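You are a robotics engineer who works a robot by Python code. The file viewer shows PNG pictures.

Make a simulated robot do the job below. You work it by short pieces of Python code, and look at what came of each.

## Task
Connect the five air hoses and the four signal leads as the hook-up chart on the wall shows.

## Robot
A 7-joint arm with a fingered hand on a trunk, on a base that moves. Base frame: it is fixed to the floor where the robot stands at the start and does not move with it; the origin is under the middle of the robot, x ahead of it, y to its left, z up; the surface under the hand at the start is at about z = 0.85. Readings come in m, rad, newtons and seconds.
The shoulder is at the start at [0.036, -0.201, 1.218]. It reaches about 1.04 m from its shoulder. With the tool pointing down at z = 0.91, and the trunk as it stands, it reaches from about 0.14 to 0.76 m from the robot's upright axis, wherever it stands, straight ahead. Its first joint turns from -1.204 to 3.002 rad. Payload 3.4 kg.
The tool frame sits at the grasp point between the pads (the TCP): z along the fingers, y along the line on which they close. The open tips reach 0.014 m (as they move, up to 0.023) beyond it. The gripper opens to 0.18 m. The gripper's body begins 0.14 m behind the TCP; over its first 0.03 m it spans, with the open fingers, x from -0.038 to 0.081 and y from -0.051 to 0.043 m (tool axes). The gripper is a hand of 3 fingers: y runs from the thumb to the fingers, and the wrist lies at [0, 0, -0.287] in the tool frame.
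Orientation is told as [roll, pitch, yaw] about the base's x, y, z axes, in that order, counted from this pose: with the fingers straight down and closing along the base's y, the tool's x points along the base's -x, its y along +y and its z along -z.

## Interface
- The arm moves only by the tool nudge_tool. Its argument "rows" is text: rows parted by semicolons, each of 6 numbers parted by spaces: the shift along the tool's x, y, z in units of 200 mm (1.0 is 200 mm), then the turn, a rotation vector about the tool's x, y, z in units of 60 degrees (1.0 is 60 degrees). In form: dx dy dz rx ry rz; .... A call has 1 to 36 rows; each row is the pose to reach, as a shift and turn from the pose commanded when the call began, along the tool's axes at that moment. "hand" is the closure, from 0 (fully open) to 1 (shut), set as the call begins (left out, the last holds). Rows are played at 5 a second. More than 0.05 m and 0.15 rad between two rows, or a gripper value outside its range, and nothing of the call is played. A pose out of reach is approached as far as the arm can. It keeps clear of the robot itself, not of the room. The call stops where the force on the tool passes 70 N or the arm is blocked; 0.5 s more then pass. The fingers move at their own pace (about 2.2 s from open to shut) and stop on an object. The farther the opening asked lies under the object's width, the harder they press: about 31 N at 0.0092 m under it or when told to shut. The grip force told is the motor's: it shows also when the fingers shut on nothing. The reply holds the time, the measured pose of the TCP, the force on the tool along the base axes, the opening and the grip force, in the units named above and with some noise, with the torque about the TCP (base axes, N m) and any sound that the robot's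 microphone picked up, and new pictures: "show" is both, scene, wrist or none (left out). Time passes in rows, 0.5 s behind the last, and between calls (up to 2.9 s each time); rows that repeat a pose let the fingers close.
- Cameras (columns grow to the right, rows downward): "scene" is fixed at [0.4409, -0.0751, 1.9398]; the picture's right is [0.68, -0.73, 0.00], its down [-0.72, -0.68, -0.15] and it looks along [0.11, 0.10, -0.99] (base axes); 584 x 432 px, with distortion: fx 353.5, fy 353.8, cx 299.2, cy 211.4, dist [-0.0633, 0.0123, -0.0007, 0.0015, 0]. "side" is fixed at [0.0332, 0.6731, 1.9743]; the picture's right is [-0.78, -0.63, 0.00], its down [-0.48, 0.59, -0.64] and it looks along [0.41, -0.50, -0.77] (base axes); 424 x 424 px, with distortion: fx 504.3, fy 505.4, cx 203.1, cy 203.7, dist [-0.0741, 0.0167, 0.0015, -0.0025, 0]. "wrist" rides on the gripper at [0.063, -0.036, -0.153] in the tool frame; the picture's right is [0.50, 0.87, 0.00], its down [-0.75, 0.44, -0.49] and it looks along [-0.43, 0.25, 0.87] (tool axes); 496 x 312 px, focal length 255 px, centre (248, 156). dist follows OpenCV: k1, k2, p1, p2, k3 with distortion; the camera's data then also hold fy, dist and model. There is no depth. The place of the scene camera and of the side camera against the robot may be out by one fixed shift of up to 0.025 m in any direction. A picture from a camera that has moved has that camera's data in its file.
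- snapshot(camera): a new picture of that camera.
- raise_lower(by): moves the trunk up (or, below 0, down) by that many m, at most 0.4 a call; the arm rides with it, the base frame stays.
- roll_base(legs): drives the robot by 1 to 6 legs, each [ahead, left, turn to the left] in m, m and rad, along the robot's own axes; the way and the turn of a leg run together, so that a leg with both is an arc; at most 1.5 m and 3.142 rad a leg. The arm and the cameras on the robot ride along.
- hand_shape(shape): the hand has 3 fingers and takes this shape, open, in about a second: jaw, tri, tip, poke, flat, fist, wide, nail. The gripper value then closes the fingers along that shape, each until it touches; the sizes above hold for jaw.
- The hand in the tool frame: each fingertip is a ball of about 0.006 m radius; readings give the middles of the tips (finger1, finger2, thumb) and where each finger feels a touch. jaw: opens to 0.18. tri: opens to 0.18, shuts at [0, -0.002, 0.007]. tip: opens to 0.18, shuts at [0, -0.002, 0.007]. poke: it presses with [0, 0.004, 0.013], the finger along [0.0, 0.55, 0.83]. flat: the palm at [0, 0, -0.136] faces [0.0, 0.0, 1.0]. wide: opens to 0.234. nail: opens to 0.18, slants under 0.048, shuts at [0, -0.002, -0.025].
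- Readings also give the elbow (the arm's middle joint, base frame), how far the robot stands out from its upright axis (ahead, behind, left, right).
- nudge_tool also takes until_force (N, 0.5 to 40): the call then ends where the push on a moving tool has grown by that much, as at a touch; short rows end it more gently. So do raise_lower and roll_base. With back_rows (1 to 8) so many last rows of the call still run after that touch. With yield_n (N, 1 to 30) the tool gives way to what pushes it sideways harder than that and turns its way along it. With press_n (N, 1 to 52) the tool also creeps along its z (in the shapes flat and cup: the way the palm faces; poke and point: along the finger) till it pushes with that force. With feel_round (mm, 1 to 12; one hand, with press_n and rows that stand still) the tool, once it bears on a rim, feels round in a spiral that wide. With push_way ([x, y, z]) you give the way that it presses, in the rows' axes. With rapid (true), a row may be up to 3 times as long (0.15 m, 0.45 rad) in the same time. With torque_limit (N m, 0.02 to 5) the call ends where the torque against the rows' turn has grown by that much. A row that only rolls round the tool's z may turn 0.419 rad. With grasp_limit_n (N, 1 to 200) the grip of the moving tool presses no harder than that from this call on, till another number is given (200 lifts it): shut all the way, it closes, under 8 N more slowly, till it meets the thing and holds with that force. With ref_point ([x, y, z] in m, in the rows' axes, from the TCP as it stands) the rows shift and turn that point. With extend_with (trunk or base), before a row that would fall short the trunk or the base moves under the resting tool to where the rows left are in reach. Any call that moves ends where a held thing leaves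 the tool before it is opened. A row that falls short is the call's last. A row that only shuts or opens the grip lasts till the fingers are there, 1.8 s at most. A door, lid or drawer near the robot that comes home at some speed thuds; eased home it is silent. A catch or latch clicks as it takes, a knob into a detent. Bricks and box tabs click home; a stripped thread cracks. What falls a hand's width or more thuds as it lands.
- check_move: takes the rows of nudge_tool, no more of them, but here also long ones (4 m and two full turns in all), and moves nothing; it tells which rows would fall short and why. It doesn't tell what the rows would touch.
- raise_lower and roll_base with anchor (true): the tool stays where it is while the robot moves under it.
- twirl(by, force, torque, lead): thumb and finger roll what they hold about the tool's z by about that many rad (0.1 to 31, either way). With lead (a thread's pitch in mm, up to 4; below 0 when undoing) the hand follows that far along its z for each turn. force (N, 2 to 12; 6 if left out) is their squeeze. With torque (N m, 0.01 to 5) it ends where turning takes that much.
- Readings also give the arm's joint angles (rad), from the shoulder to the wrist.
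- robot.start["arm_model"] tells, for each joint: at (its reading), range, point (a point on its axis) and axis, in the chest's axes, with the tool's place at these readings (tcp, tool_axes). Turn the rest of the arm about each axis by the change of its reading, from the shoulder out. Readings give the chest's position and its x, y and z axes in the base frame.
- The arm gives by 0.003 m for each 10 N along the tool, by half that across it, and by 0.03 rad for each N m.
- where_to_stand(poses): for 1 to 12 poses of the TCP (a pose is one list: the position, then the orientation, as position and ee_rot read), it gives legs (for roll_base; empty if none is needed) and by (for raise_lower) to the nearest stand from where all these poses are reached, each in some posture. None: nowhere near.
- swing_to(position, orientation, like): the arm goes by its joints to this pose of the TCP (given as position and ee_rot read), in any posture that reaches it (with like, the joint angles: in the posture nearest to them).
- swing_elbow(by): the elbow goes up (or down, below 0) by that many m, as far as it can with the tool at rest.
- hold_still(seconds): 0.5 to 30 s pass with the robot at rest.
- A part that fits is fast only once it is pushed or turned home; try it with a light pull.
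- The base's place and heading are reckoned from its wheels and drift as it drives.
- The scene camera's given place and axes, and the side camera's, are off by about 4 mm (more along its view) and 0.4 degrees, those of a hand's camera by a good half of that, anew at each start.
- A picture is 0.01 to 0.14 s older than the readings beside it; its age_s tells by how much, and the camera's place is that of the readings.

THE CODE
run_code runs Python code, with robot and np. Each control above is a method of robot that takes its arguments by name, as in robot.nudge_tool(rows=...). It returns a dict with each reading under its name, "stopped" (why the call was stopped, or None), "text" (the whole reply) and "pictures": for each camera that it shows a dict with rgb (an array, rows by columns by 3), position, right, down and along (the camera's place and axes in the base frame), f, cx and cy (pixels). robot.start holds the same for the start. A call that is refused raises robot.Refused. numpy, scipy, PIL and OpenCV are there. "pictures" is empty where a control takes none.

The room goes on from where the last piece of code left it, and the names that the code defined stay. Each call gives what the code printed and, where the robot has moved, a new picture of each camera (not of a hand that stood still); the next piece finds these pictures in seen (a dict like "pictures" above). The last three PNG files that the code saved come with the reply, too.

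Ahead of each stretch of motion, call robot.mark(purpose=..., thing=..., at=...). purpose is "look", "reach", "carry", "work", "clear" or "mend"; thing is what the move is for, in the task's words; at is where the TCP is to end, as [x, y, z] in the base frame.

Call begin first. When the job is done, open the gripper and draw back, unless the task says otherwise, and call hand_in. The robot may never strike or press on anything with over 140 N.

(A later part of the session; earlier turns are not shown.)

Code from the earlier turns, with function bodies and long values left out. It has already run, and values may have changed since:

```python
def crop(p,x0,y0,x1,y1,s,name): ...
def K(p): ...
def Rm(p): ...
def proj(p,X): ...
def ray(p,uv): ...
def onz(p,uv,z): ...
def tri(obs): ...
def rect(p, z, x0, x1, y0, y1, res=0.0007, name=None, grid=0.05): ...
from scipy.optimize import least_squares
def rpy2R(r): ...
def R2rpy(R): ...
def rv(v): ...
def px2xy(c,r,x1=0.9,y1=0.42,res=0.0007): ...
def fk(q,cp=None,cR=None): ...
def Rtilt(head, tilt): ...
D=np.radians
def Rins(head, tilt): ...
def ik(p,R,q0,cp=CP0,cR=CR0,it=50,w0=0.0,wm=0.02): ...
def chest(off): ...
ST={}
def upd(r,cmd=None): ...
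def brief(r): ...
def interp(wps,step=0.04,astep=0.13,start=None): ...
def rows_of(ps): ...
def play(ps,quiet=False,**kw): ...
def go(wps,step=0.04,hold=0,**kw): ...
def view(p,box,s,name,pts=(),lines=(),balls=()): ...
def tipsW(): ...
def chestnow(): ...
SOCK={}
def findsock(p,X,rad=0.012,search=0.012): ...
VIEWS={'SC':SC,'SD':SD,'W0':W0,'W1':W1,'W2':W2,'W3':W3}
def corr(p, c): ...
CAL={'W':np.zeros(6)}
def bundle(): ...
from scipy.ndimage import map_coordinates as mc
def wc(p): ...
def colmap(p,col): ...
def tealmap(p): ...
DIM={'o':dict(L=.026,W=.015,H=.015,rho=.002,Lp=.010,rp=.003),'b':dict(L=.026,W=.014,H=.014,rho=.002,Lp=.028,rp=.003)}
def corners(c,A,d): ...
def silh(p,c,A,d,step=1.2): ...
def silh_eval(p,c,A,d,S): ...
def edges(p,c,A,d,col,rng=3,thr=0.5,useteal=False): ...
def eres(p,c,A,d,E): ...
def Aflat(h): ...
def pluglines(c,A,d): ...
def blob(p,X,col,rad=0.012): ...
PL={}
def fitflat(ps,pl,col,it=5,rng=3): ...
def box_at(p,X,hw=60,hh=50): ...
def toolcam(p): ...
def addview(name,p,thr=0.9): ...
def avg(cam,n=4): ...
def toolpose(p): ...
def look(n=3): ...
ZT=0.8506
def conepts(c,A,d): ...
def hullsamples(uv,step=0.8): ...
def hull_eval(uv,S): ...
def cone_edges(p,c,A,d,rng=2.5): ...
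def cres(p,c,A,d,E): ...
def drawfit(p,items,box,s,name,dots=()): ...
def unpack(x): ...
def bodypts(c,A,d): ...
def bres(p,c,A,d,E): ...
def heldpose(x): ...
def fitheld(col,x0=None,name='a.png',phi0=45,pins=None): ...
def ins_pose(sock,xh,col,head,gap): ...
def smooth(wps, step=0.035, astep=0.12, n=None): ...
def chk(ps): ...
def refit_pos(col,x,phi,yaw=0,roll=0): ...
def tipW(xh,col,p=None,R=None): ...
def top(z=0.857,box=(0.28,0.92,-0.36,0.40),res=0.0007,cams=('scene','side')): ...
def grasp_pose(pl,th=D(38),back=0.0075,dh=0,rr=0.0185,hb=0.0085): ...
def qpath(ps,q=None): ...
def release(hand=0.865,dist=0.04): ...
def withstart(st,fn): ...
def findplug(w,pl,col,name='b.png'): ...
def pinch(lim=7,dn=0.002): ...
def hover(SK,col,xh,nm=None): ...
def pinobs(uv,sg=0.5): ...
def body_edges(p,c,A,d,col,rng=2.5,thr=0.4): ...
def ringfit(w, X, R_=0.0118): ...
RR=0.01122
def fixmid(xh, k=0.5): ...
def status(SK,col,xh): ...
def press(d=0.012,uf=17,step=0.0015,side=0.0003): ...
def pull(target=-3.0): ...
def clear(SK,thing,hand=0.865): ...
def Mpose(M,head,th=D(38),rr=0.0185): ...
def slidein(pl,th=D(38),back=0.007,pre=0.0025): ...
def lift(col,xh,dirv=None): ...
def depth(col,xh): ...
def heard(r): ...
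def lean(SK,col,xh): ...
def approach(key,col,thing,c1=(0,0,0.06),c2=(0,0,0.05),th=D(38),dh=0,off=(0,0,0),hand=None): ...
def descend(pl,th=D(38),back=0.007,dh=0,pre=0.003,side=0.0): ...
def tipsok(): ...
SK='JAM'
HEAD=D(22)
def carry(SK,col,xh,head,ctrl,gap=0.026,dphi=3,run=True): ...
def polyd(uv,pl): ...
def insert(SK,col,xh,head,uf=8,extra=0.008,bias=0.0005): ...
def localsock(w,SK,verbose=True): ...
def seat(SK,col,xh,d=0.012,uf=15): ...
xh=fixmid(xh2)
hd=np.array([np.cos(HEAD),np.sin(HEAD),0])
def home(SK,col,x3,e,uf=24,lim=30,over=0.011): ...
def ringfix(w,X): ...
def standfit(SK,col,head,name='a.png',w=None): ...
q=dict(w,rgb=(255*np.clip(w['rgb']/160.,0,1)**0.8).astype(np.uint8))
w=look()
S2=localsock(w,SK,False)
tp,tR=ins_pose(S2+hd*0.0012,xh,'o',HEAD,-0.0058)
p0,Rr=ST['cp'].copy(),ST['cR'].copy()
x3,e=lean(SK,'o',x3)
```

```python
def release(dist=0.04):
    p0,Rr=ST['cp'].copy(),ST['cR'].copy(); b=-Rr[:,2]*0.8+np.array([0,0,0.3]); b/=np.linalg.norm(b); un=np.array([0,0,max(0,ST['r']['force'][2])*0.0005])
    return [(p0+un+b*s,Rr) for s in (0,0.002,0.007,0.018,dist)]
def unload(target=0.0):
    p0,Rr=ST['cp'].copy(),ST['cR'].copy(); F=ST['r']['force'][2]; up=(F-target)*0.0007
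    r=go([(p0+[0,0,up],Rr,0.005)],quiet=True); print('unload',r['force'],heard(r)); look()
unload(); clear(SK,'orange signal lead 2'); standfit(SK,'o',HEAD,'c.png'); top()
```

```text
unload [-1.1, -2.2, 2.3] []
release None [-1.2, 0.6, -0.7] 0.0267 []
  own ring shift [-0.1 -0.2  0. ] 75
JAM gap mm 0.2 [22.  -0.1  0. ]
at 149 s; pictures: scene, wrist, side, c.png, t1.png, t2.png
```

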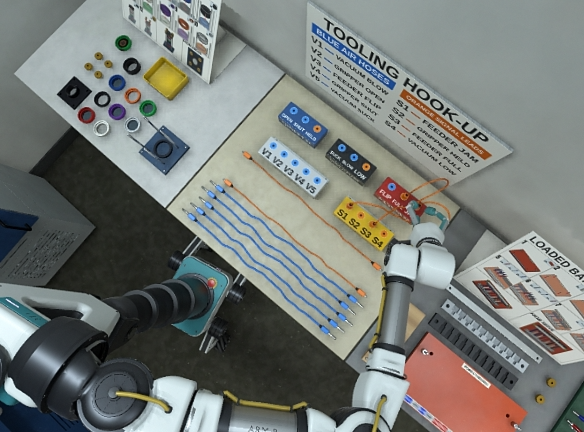

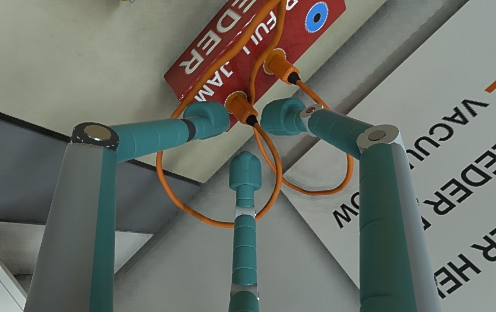

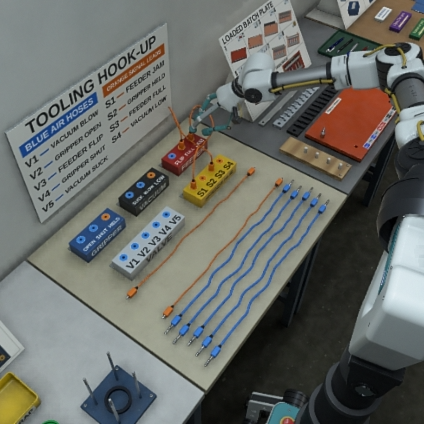

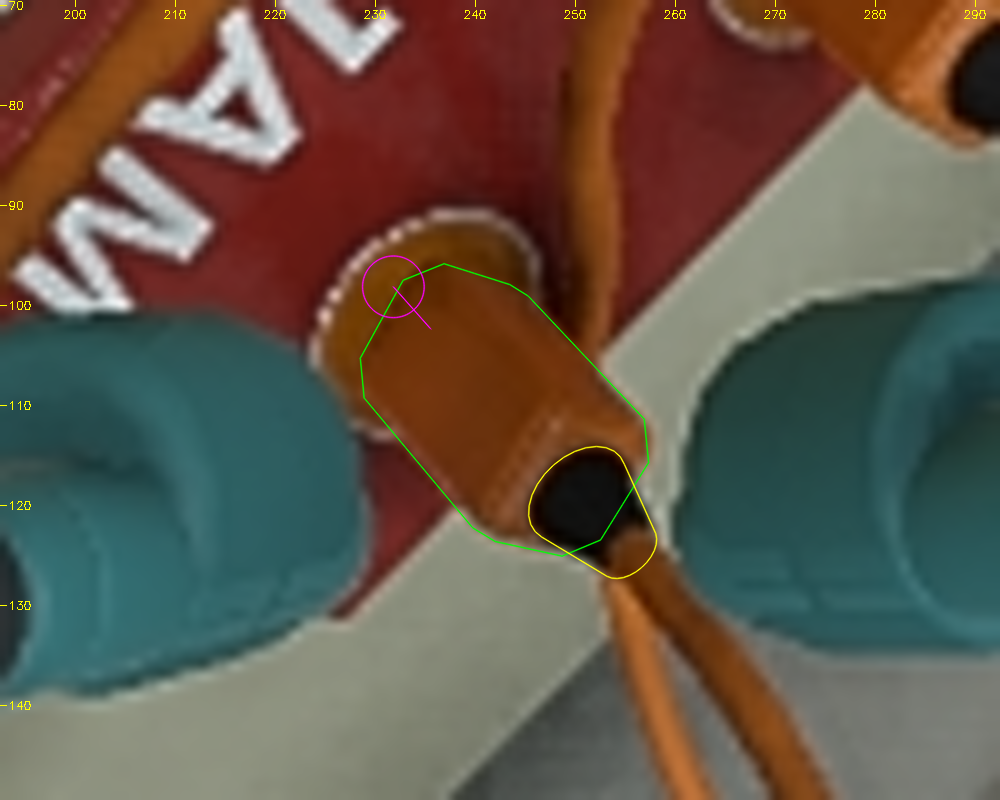

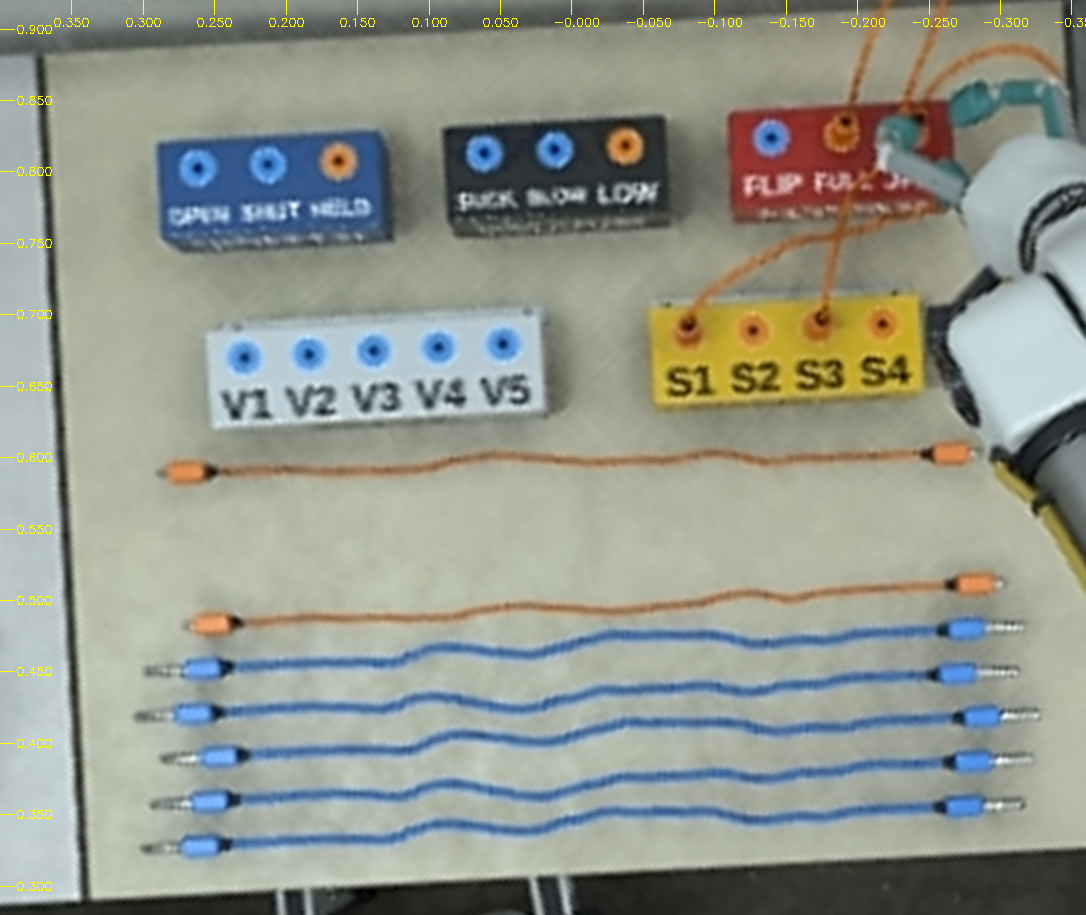

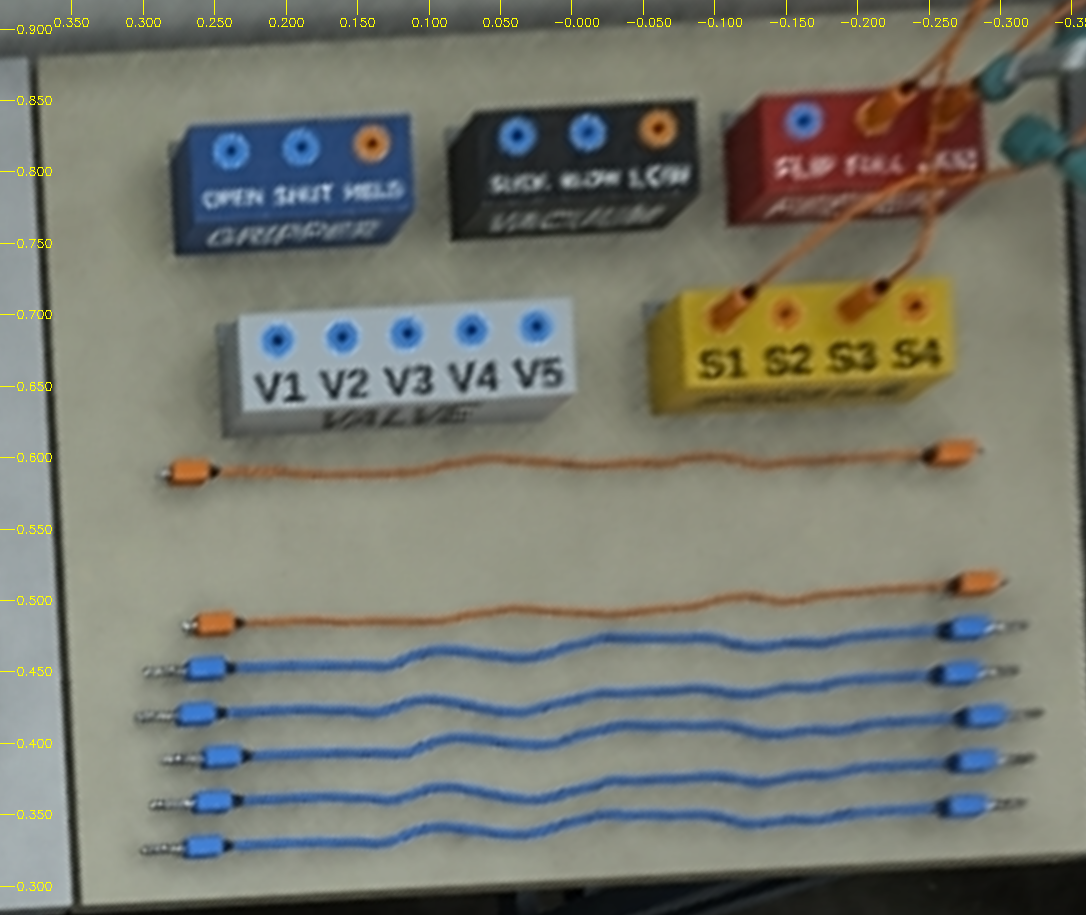

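```python
def fpose(k,xy,head,h=0.0095,th=D(38),rr=0.0185):
    # pose with fingertip k (0: finger1, 1: finger2) at xy
    R=Rtilt(head,th); t=np.array([(1 if k==0 else -1)*rr*0.866,rr/2,0.007]); return np.array([xy[0],xy[1],ZT+h])-R@t,R
wb=fpose(1,(0.6145,-0.246),D(-60))
robot.mark(purpose='reach',thing='orange signal lead 1, right plug',at=grasp_pose([0.567,-0.264,D(-92)])[0].tolist())
hv=wb[0]-wb[1][:,2]*0.02+[0,0,0.018]
ps=smooth([(ST['cp']-ST['cR'][:,2]*0.09+[0,0,0.04],ST['cR']),(hv+[-0.02,0.0,0.17],wb[1]),(hv,wb[1])]); print(len(ps)); chk(ps)
r=play(ps+[ps[-1]]); w=look(); PL['o1R']=findplug(w,PL['o1R'],'o')
```

```text
20
every row is in reach
fingertips at the last pose, as now bent (base frame): [[0.581, -0.252, 0.891], [0.608, -0.236, 0.89], [0.606, -0.263, 0.908]]
t 153.9 stop None p [0.5958, -0.2451, 0.9037] rpy [-0.661, 0.002, 0.526] F [-0.4, 0.4, -0.4] T [-0.02, 0.0, 0.02] w 0.0268 gf 0.1
   tips [[0.0162, 0.0101, 0.0068], [-0.0159, 0.0084, 0.0074], [0.0003, -0.0187, 0.007]] q [1.007, 1.29, -1.733, 2.04, 0.532, -1.489, -0.77]
   > joints allow a turn about the tool's z of: [3.84, -2.269]
blob [ 0.6053 -0.2731  0.8576]
plug [ 0.6025 -0.2657 -1.5355] deg -88.0 n 116 rms 0.2
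at 154 s; pictures: scene, wrist, side, b.png
```

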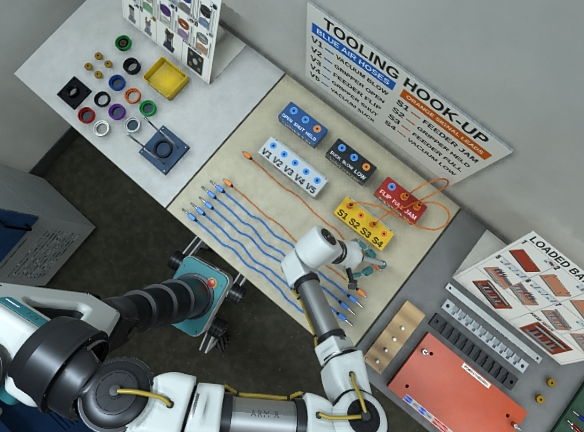

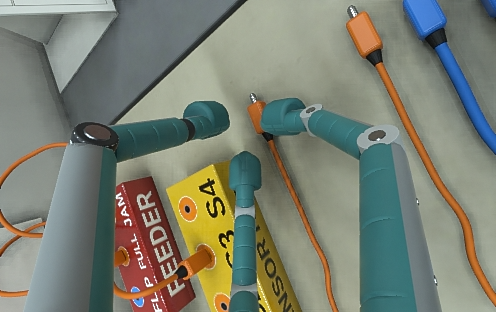

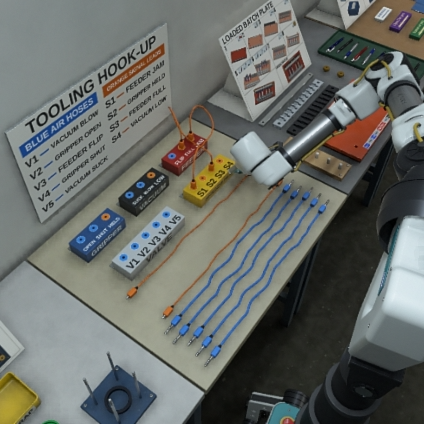

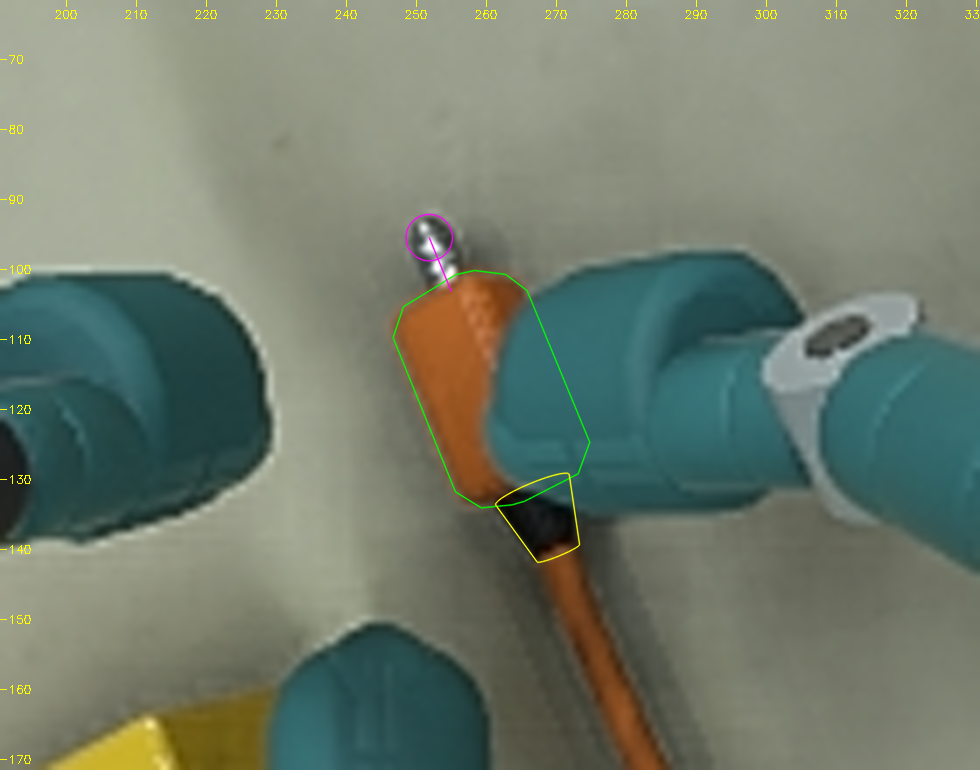

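```python
wb=fpose(1,(0.6152,-0.2475),D(-60)); wc_=fpose(1,(0.596,-0.2485),D(-70)); wd=fpose(1,(0.578,-0.2495),D(-86))
r=go([wb+(0.012,),wc_+(0.008,),wd+(0.008,)],until_force=6)
w=look(); print([t.round(4) for t in tipsW()])
PL['o1R']=findplug(w,[0.568,-0.266,D(-92)],'o')
```

```text
t 158.0 stop None p [0.5634, -0.2543, 0.8707] rpy [-0.66, -0.001, 0.066] F [0.4, 0.3, 0.2] T [-0.04, 0.01, 0.03] w 0.0268 gf 0.0
   tips [[0.0155, 0.0093, 0.0076], [-0.0174, 0.0087, 0.0063], [0.0003, -0.0187, 0.007]] q [0.955, 1.162, -1.646, 1.885, 0.773, -1.649, -0.452]
   > joints allow a turn about the tool's z of: [5.061, -2.618]
[array([ 0.5481, -0.2514,  0.8599]), array([ 0.5809, -0.2489,  0.8614]), array([ 0.5647, -0.2721,  0.8776])]
blob [ 0.5648 -0.2624  0.8576]
plug [ 0.5648 -0.2618 -1.7302] deg -99.1 n 156 rms 0.2
at 158 s; pictures: scene, wrist, side, b.png
```

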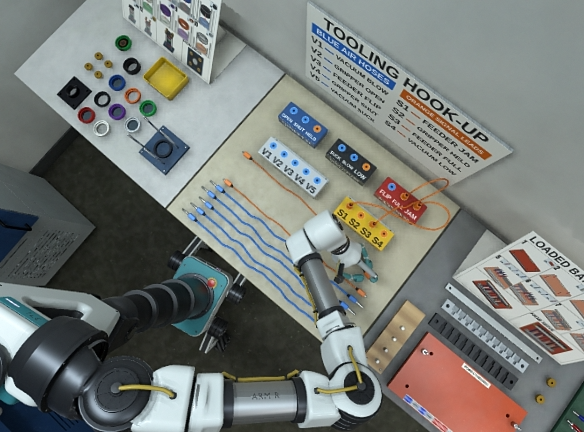

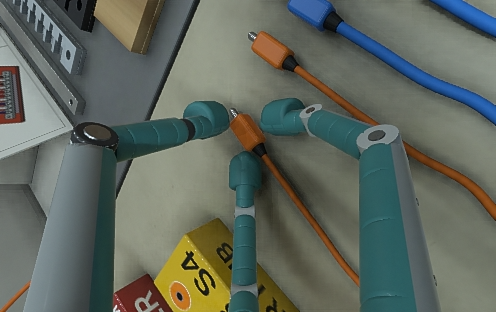

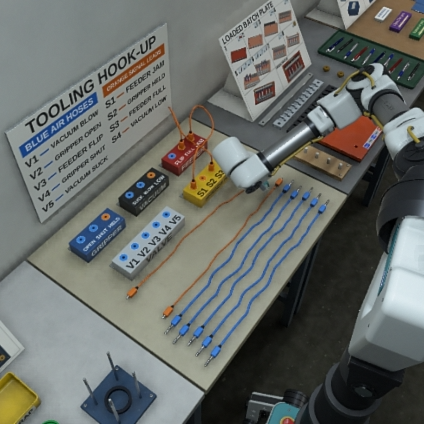

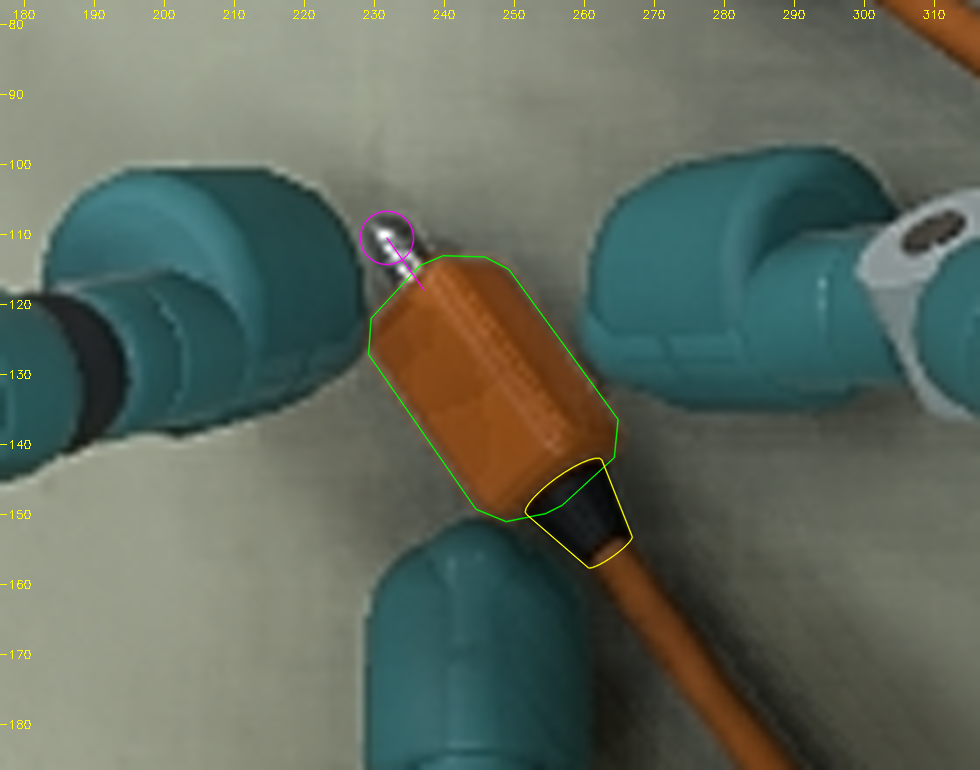

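```python
def slidein(pl,th=D(38),back=0.0062,pre=0.0028):
    gp,gR=grasp_pose(pl,th,back); a=np.array([np.cos(pl[2]),np.sin(pl[2]),0]); far=np.dot(gp-ST['cp'],a)>0.005
    r=go([(gp-a*(0.004 if far else 0)+[0,0,0.002],gR,0.006),(gp-[0,0,pre],gR,0.003)])
    w=look(); print('TCP err',((ST['p']-gp)*1e3).round(1),'tips h',[round(float(t[2]-ZT)*1e3,1) for t in tipsW()]); return w
w=slidein(PL['o1R']); assert tipsok()
w=pinch(); xh=fitheld('o',phi0=40,name='b.png')
def pinchok(xh):
    c,A=heldpose(xh); T=(np.array(ST['r']['fingertips'])-c)@A; return T[:2,2].mean()<0.0036 and -0.0105<T[:2,0].mean()<-0.003
assert pinchok(xh)
SK='LOW'; HEAD=D(-3)
robot.mark(purpose='carry',thing='orange signal lead 1, right plug to VACUUM LOW',at=(SOCK[SK]+[-0.008,0,0.02]).tolist())
xh=lift('o',xh)
ctrl=[('s',(-0.01,0.04,0.14),0.2),('e',(-0.14,0.0,0.15),0.9),('e',(-0.01,0,0.04),1)]
if xh is not None: xh2=carry(SK,'o',xh,HEAD,ctrl)
```

```text
t 159.5 stop None p [0.5656, -0.257, 0.8662] rpy [-0.661, 0.002, -0.16] F [0.1, 0.1, 5.4] T [-0.02, 0.01, -0.03] w 0.0256 gf 0.0
   tips [[0.0158, 0.007, 0.0061], [-0.0162, 0.0071, 0.0071], [0.0003, -0.0187, 0.007]] q [0.976, 1.094, -1.609, 1.745, 0.92, -1.695, -0.349]
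   > touch: [[0.0141, 0.0104, 0.0133], [-0.0122, 0.0099, 0.0144], -]
   > joints allow a turn about the tool's z of: [4.712, -2.793]
TCP err [-0.3 -0.4 -3.1] tips h [7.5, 6.7, 22.6]
t 160.7 stop None p [0.5664, -0.2567, 0.8644] rpy [-0.662, 0.001, -0.158] F [0.7, 0.9, 6.4] T [-0.06, -0.03, 0.03] w 0.0163 gf 6.8
   tips [[0.0108, 0.004, 0.0054], [-0.0115, 0.0021, 0.0072], [0.0006, -0.0132, 0.006]] q [0.974, 1.093, -1.611, 1.738, 0.918, -1.689, -0.349]
   > mean force: [0.48, 1.2, 6.06]
   > touch: [[0.0075, 0.0043, 0.0071], [-0.0071, 0.0039, 0.0069], [0.0005, -0.0104, 0.0092]]
   > joints allow a turn about the tool's z of: [4.712, -2.793]
tips h [6.9, 6.7, 17.0]
held: phi 38.2 yaw -0.4 roll -0.3 sd [0.8 0.3 0.8] tips in plug frame mm [[-6.8, -11.1, 3.1], [-4.3, 11.2, 2.9], [7.1, -0.9, 13.3]] n 63 37 rms 0.23
t 164.2 stop None p [0.5696, -0.2384, 0.9132] rpy [-0.665, 0.002, -0.158] F [0.0, -0.6, 0.1] T [0.04, -0.01, -0.02] w 0.0138 gf 18.9
   tips [[0.0111, 0.0043, 0.0054], [-0.0107, 0.0042, 0.0053], [0.0, -0.0051, 0.0042]] q [1.028, 1.112, -1.564, 1.833, 0.963, -1.803, -0.344]
   > touch: [[0.0076, 0.005, 0.0052], [-0.007, 0.0049, 0.0064], [-0.0005, -0.0026, 0.0067]]
   > joints allow a turn about the tool's z of: [3.491, -2.618]
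held: phi 48.6 yaw 0.8 roll 0.3 sd [1.1 0.4 0.9] tips in plug frame mm [[-6.0, -10.9, 2.5], [-5.7, 10.9, 2.5], [-0.5, 0.1, 10.2]] n 40 45 rms 0.27
t 168.5 stop None p [0.7961, -0.0374, 0.9448] rpy [0.671, -0.002, -1.626] F [-0.6, -0.1, -0.8] T [-0.04, 0.02, 0.03] w 0.0125 gf 18.6
   tips [[0.0108, 0.0034, 0.0059], [-0.0091, 0.0028, 0.0073], [0.0002, -0.0044, 0.0035]] q [0.864, 1.004, -1.279, 1.744, 0.476, -1.059, 1.304]
   > touch: [[0.0076, 0.0027, 0.0061], [-0.0072, 0.0029, 0.007], [0.0006, -0.0021, 0.0074]]
   > joints allow a turn about the tool's z of: [3.316, -4.887]
W21  BLOW:0.98(-0.0,0.2) LOW:0.97(-0.0,0.3) FLIP:0.98(-0.1,0.4)
held: phi 51.7 yaw 0.1 roll 0.2 sd [1.1 0.5 0.9] tips in plug frame mm [[-4.5, -10.0, 1.5], [-3.0, 9.9, 1.0], [-1.5, 0.7, 9.0]] n 36 48 rms 0.31
at 169 s; pictures: scene, wrist, side, c.png, a.png, b.png
```

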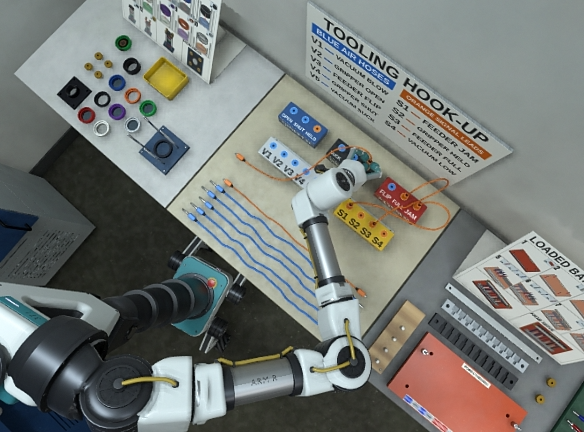

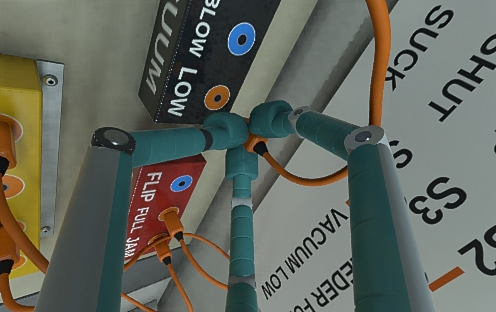

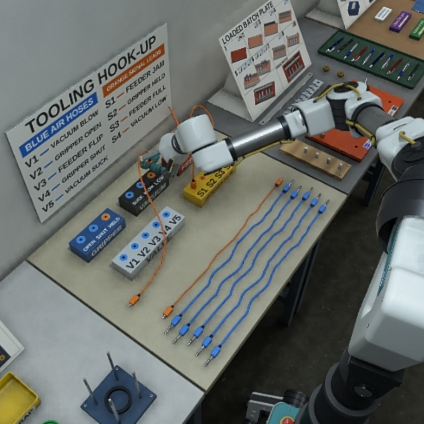

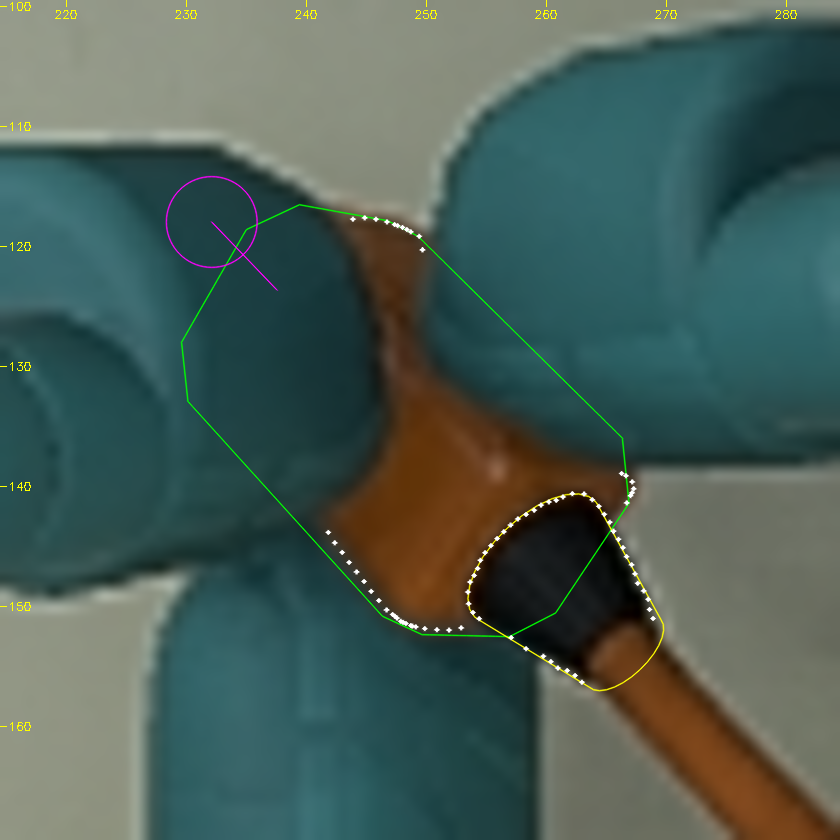

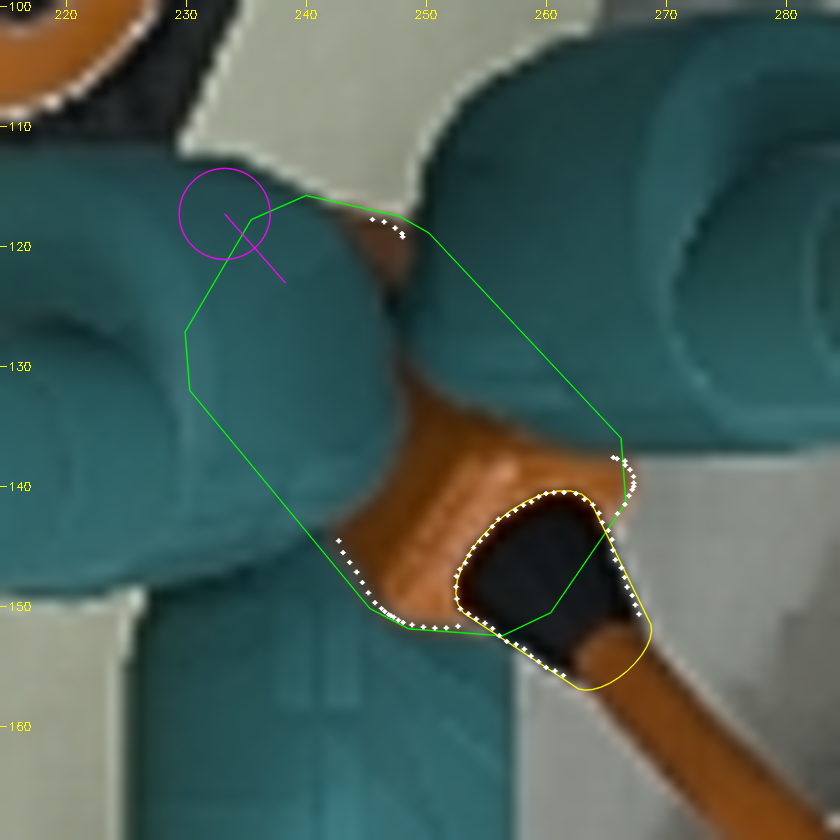

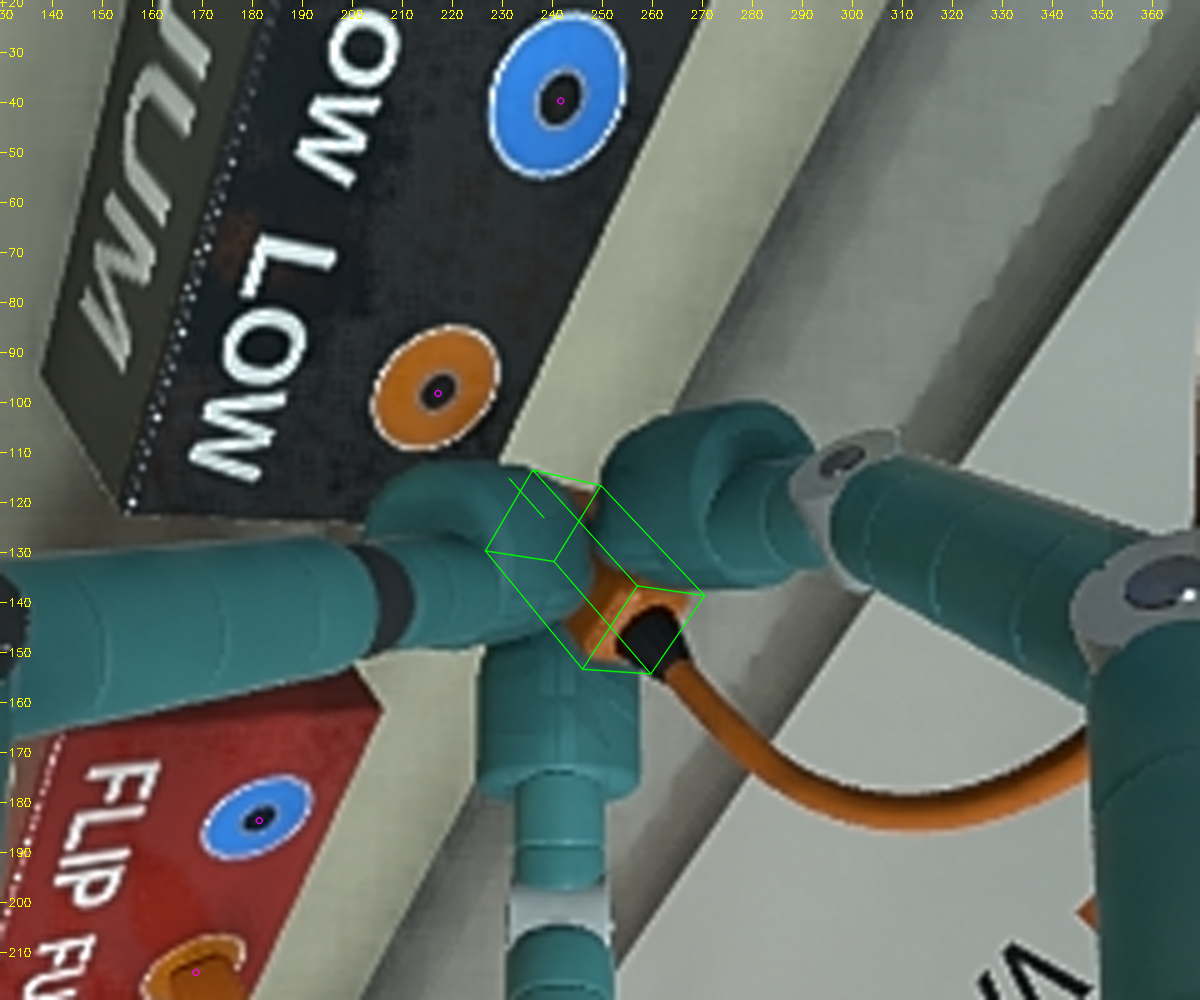

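```python
def plugin(SK,col,xh2,head,**kw):
    xh=fixmid(xh2); r=insert(SK,col,xh,head); x3,e=lean(SK,col,xh); dep=DIM[col]['Lp']+0.026-e[2]; print('depth',round(dep*1e3,1))
    if not heard(ST['r']) and dep>0.0035: x3,e=home(SK,col,x3,e,**kw)
    return x3,e
x3,e=plugin(SK,'o',xh2,HEAD)
```

```text
ring BLOW [ 0.5  0.  -1.2] 11.05 72
  ring LOW [ 0.4 -0.  -1.1] 11.06 72
  ring FLIP [ 0.1 -0.1 -0.7] 11.11 72
tip-S at hover [-1.6  0.5 26.1]
t 171.4 stop stopped in row 10: the force on the tool changed by as much as was asked; the commanded pose now lies on the row's line, as far along as the tool got p [0.7975, -0.0384, 0.9136] rpy [0.667, -0.002, -1.618] F [-1.5, 0.2, 1.4] T [0.0, 0.02, -0.05] w 0.0134 gf 18.6
   tips [[0.0108, 0.0034, 0.0059], [-0.0103, 0.002, 0.0059], [-0.0003, -0.0036, 0.0035]] q [0.831, 0.977, -1.3, 1.676, 0.438, -0.991, 1.316]
   > touch: [[0.0063, 0.0036, 0.0056], [-0.0071, 0.0023, 0.0062], [-0.0011, -0.0014, 0.0076]]
   > joints allow a turn about the tool's z of: [3.491, -4.887]
   > stopped in row 10: the force on the tool changed by as much as was asked; the commanded pose now lies on the row's line, as far along as the tool got
  ring BLOW [ 0.8  0.1 -0.5] 11.13 72
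  ring FLIP [ 1.3 -1.  -0.6] 11.11 72
held: phi 48.9 yaw -0.4 roll 0.1 sd [1.  0.7 0.9] tips in plug frame mm [[-4.3, -10.6, 3.4], [-3.5, 10.5, 4.4], [-1.6, 0.6, 10.2]] n 33 49 rms 0.24
rear-S [-0.1 -0.1 32.2] axis [-0.048  0.007 -0.999] tip-S [-1.8  0.2 -3.8]
depth 3.8
t 172.6 stop stopped in row 4: the held thing left the tool; the commanded pose is now the measured one p [0.7974, -0.0386, 0.9126] rpy [0.67, 0.001, -1.619] F [-1.6, 0.5, 0.3] T [0.01, -0.05, -0.01] w 0.0001 gf 29.6
   tips [[-0.0196, -0.0119, -0.0041], [0.0234, -0.0234, -0.0097], [0.0004, 0.0275, -0.0097]] q [0.826, 0.976, -1.299, 1.672, 0.431, -0.988, 1.319]
   > joints allow a turn about the tool's z of: [3.491, -4.887]
   > stopped in row 4: the held thing left the tool; the commanded pose is now the measured one
  ring BLOW [ 0.3 -0.7 -0.9] 11.05 72
  ring FLIP [ 0.8 -1.  -1.3] 10.98 72
held: phi 61.0 yaw 6.3 roll -2.0 sd [1.7 0.7 2.5] tips in plug frame mm [[-2.4, 21.6, 22.1], [-6.5, -21.6, 33.3], [-28.4, 5.5, -10.3]] n 32 7 rms 1.99
rear-S [ 0.6  1.6 28.8] axis [ 0.16 -0.12 -0.98] tip-S [ 6.4 -2.7 -6.5]
at 173 s; pictures: scene, wrist, side, a.png
```

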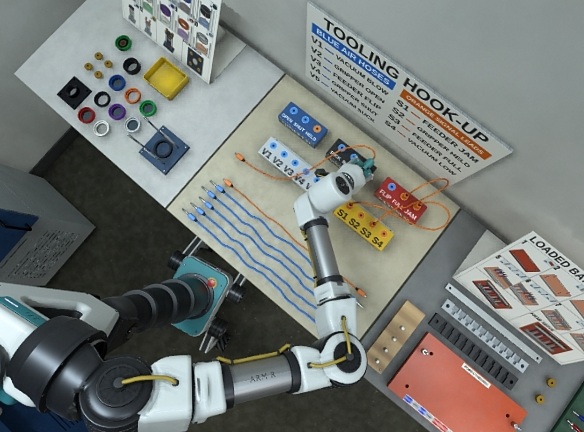

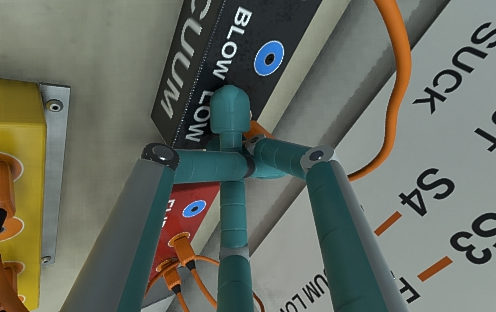

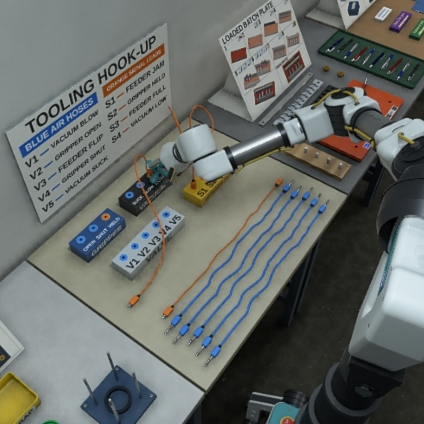

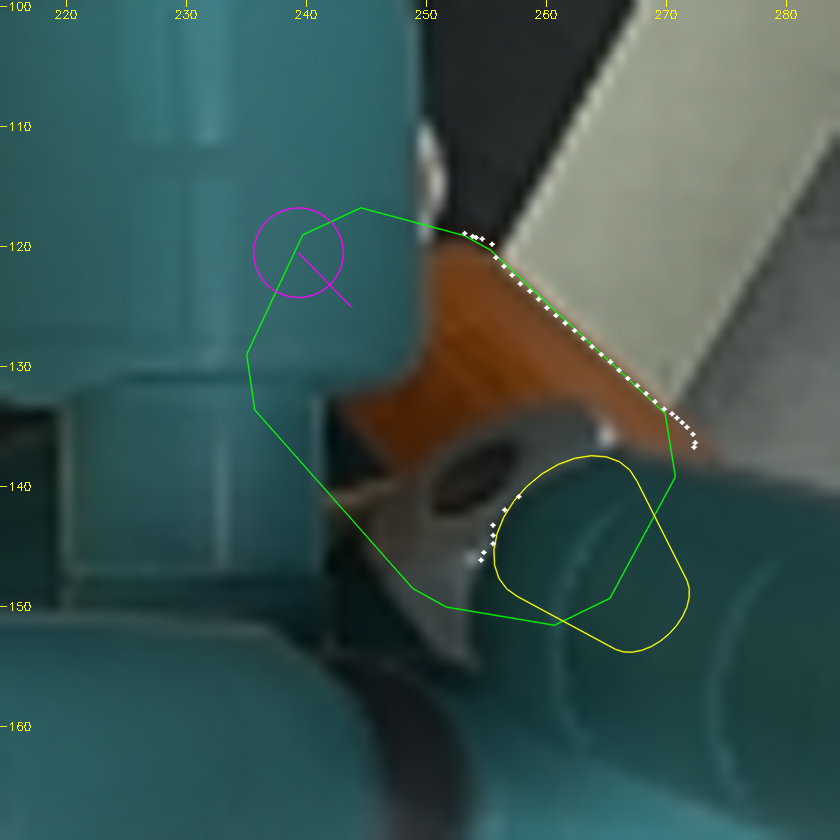

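```python
robot.mark(purpose='mend',thing='orange signal lead 1 in VACUUM LOW: grip anew to press it home',at=(ST['p']+[0.003,0,0.003]).tolist())
p0,Rr=ST['cp'].copy(),ST['cR'].copy(); hd=np.array([np.cos(HEAD),np.sin(HEAD),0])
r=go([(p0-hd*0.018+[0,0,0.012],Rr,0.008)],grasp_limit_n=10); look()
r=go([(ST['cp']+[0,0,0.003],Rr,0.001)],hand=0.86); w=look()
view(w,(170,60,330,190),7,'a.png',pts=[SOCK[SK]])
```

```text
t 174.6 stop None p [0.7811, -0.0395, 0.9251] rpy [0.67, -0.001, -1.619] F [-0.7, -0.2, -0.6] T [-0.03, -0.04, 0.01] w 0.0001 gf 10.1
   tips [[-0.0022, -0.004, 0.0044], [0.0071, -0.0154, 0.001], [-0.0005, 0.015, 0.0001]] q [0.813, 1.014, -1.288, 1.756, 0.424, -1.028, 1.342]
   > joints allow a turn about the tool's z of: [3.316, -4.887]
t 176.0 stop None p [0.7799, -0.0393, 0.9274] rpy [0.67, -0.001, -1.619] F [-0.2, 0.2, -0.3] T [-0.02, -0.04, 0.02] w 0.0247 gf 0.1
   tips [[0.0163, 0.0093, 0.0068], [-0.0166, 0.0093, 0.0072], [0.0001, -0.0187, 0.007]] q [0.817, 1.016, -1.286, 1.761, 0.429, -1.033, 1.337]
   > joints allow a turn about the tool's z of: [3.316, -4.887]
at 176 s; pictures: scene, wrist, side, a.png
```

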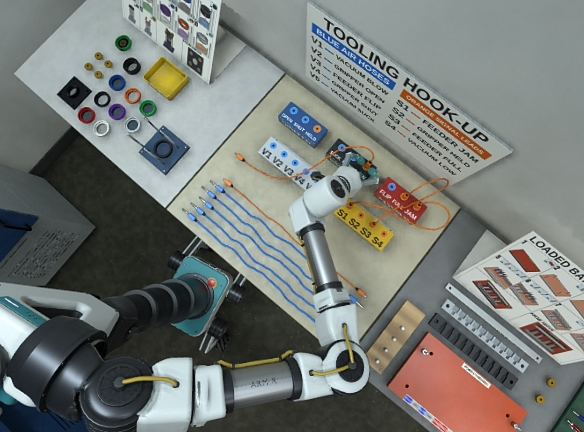

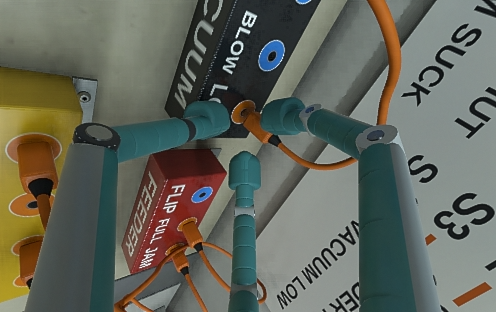

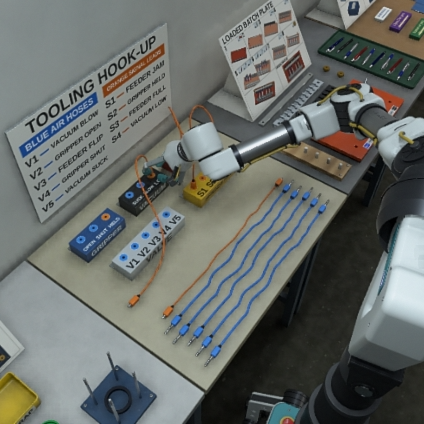

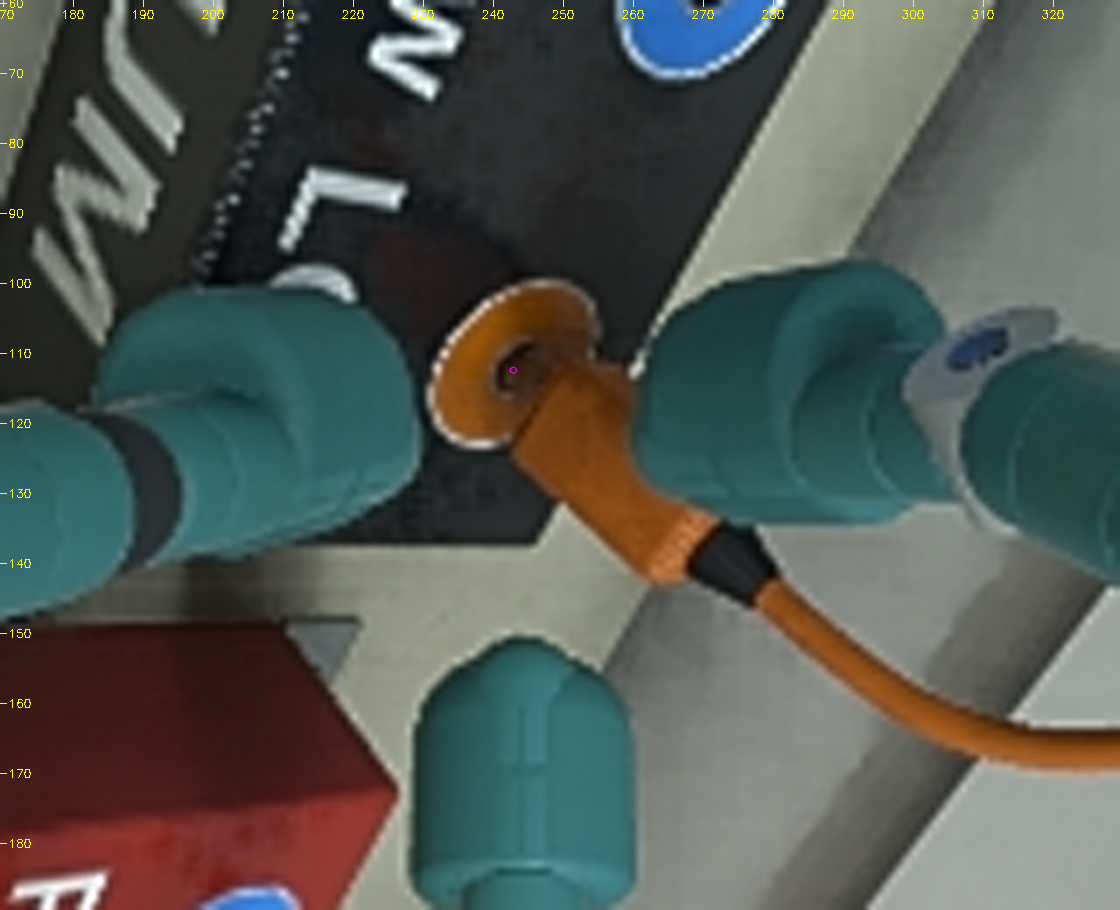

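```python
def loosefit(SK,col,x0,name='a.png'):
    w=look(6); S=localsock(w,SK,False); o=ringfix(w,S)
    if o and o[1]>25: S=o[0]
    d=DIM[col]; x=np.array(x0,float) # depth, head, tilt x, tilt y
    def pose(x):
        a=np.array([0,0,-1.]); up=-np.array([np.cos(x[1]),np.sin(x[1]),0]); A=rv([x[2],x[3],0])@np.stack([a,np.cross(up,a),up],1)
        return S-[0,0,0.001]-A[:,0]*(d['Lp']-x[0]+0.001+d['L']/2),A
    for it in range(7):
        c,A=pose(x); rg=5 if it<3 else 2; E=(body_edges(w,c,A,d,col,rng=rg),cone_edges(w,c,A,d,rng=rg)); xs=x.copy()
        s=least_squares(lambda y:np.r_[bres(w,*pose(y),d,E[0]),cres(w,*pose(y),d,E[1]),(y[1:]-xs[1:])/0.3],x,x_scale=[.001,.05,.02,.02],loss='soft_l1',f_scale=0.4); x=s.x
    c,A=pose(x); print(SK,'depth mm',round(x[0]*1e3,1),np.degrees(x[1:]).round(1),'rear-S',((c-A[:,0]*0.013-S)*1e3).round(1),np.std(s.fun).round(2)); drawfit(w,[(c,A,d)],box_at(w,c,50,40),10,name); return c,A,S
c,A,S=loosefit(SK,'o',[0.003,HEAD,D(-8),D(15)])
sd=corr(avg('side',8),CAL['SD']); view(sd,box_at(sd,c,25,20),20,'c.png',lines=pluglines(c,A,DIM['o']))
sc=corr(avg('scene',8),CAL['SC']); view(sc,box_at(sc,c,25,20),20,'b.png',lines=pluglines(c,A,DIM['o']))
```

```text
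LOW depth mm 4.4 [-0.6  3.4 17.9] rear-S [10.  -1.9 30. ] 0.36
at 176 s; pictures: a.png, c.png, b.png
```

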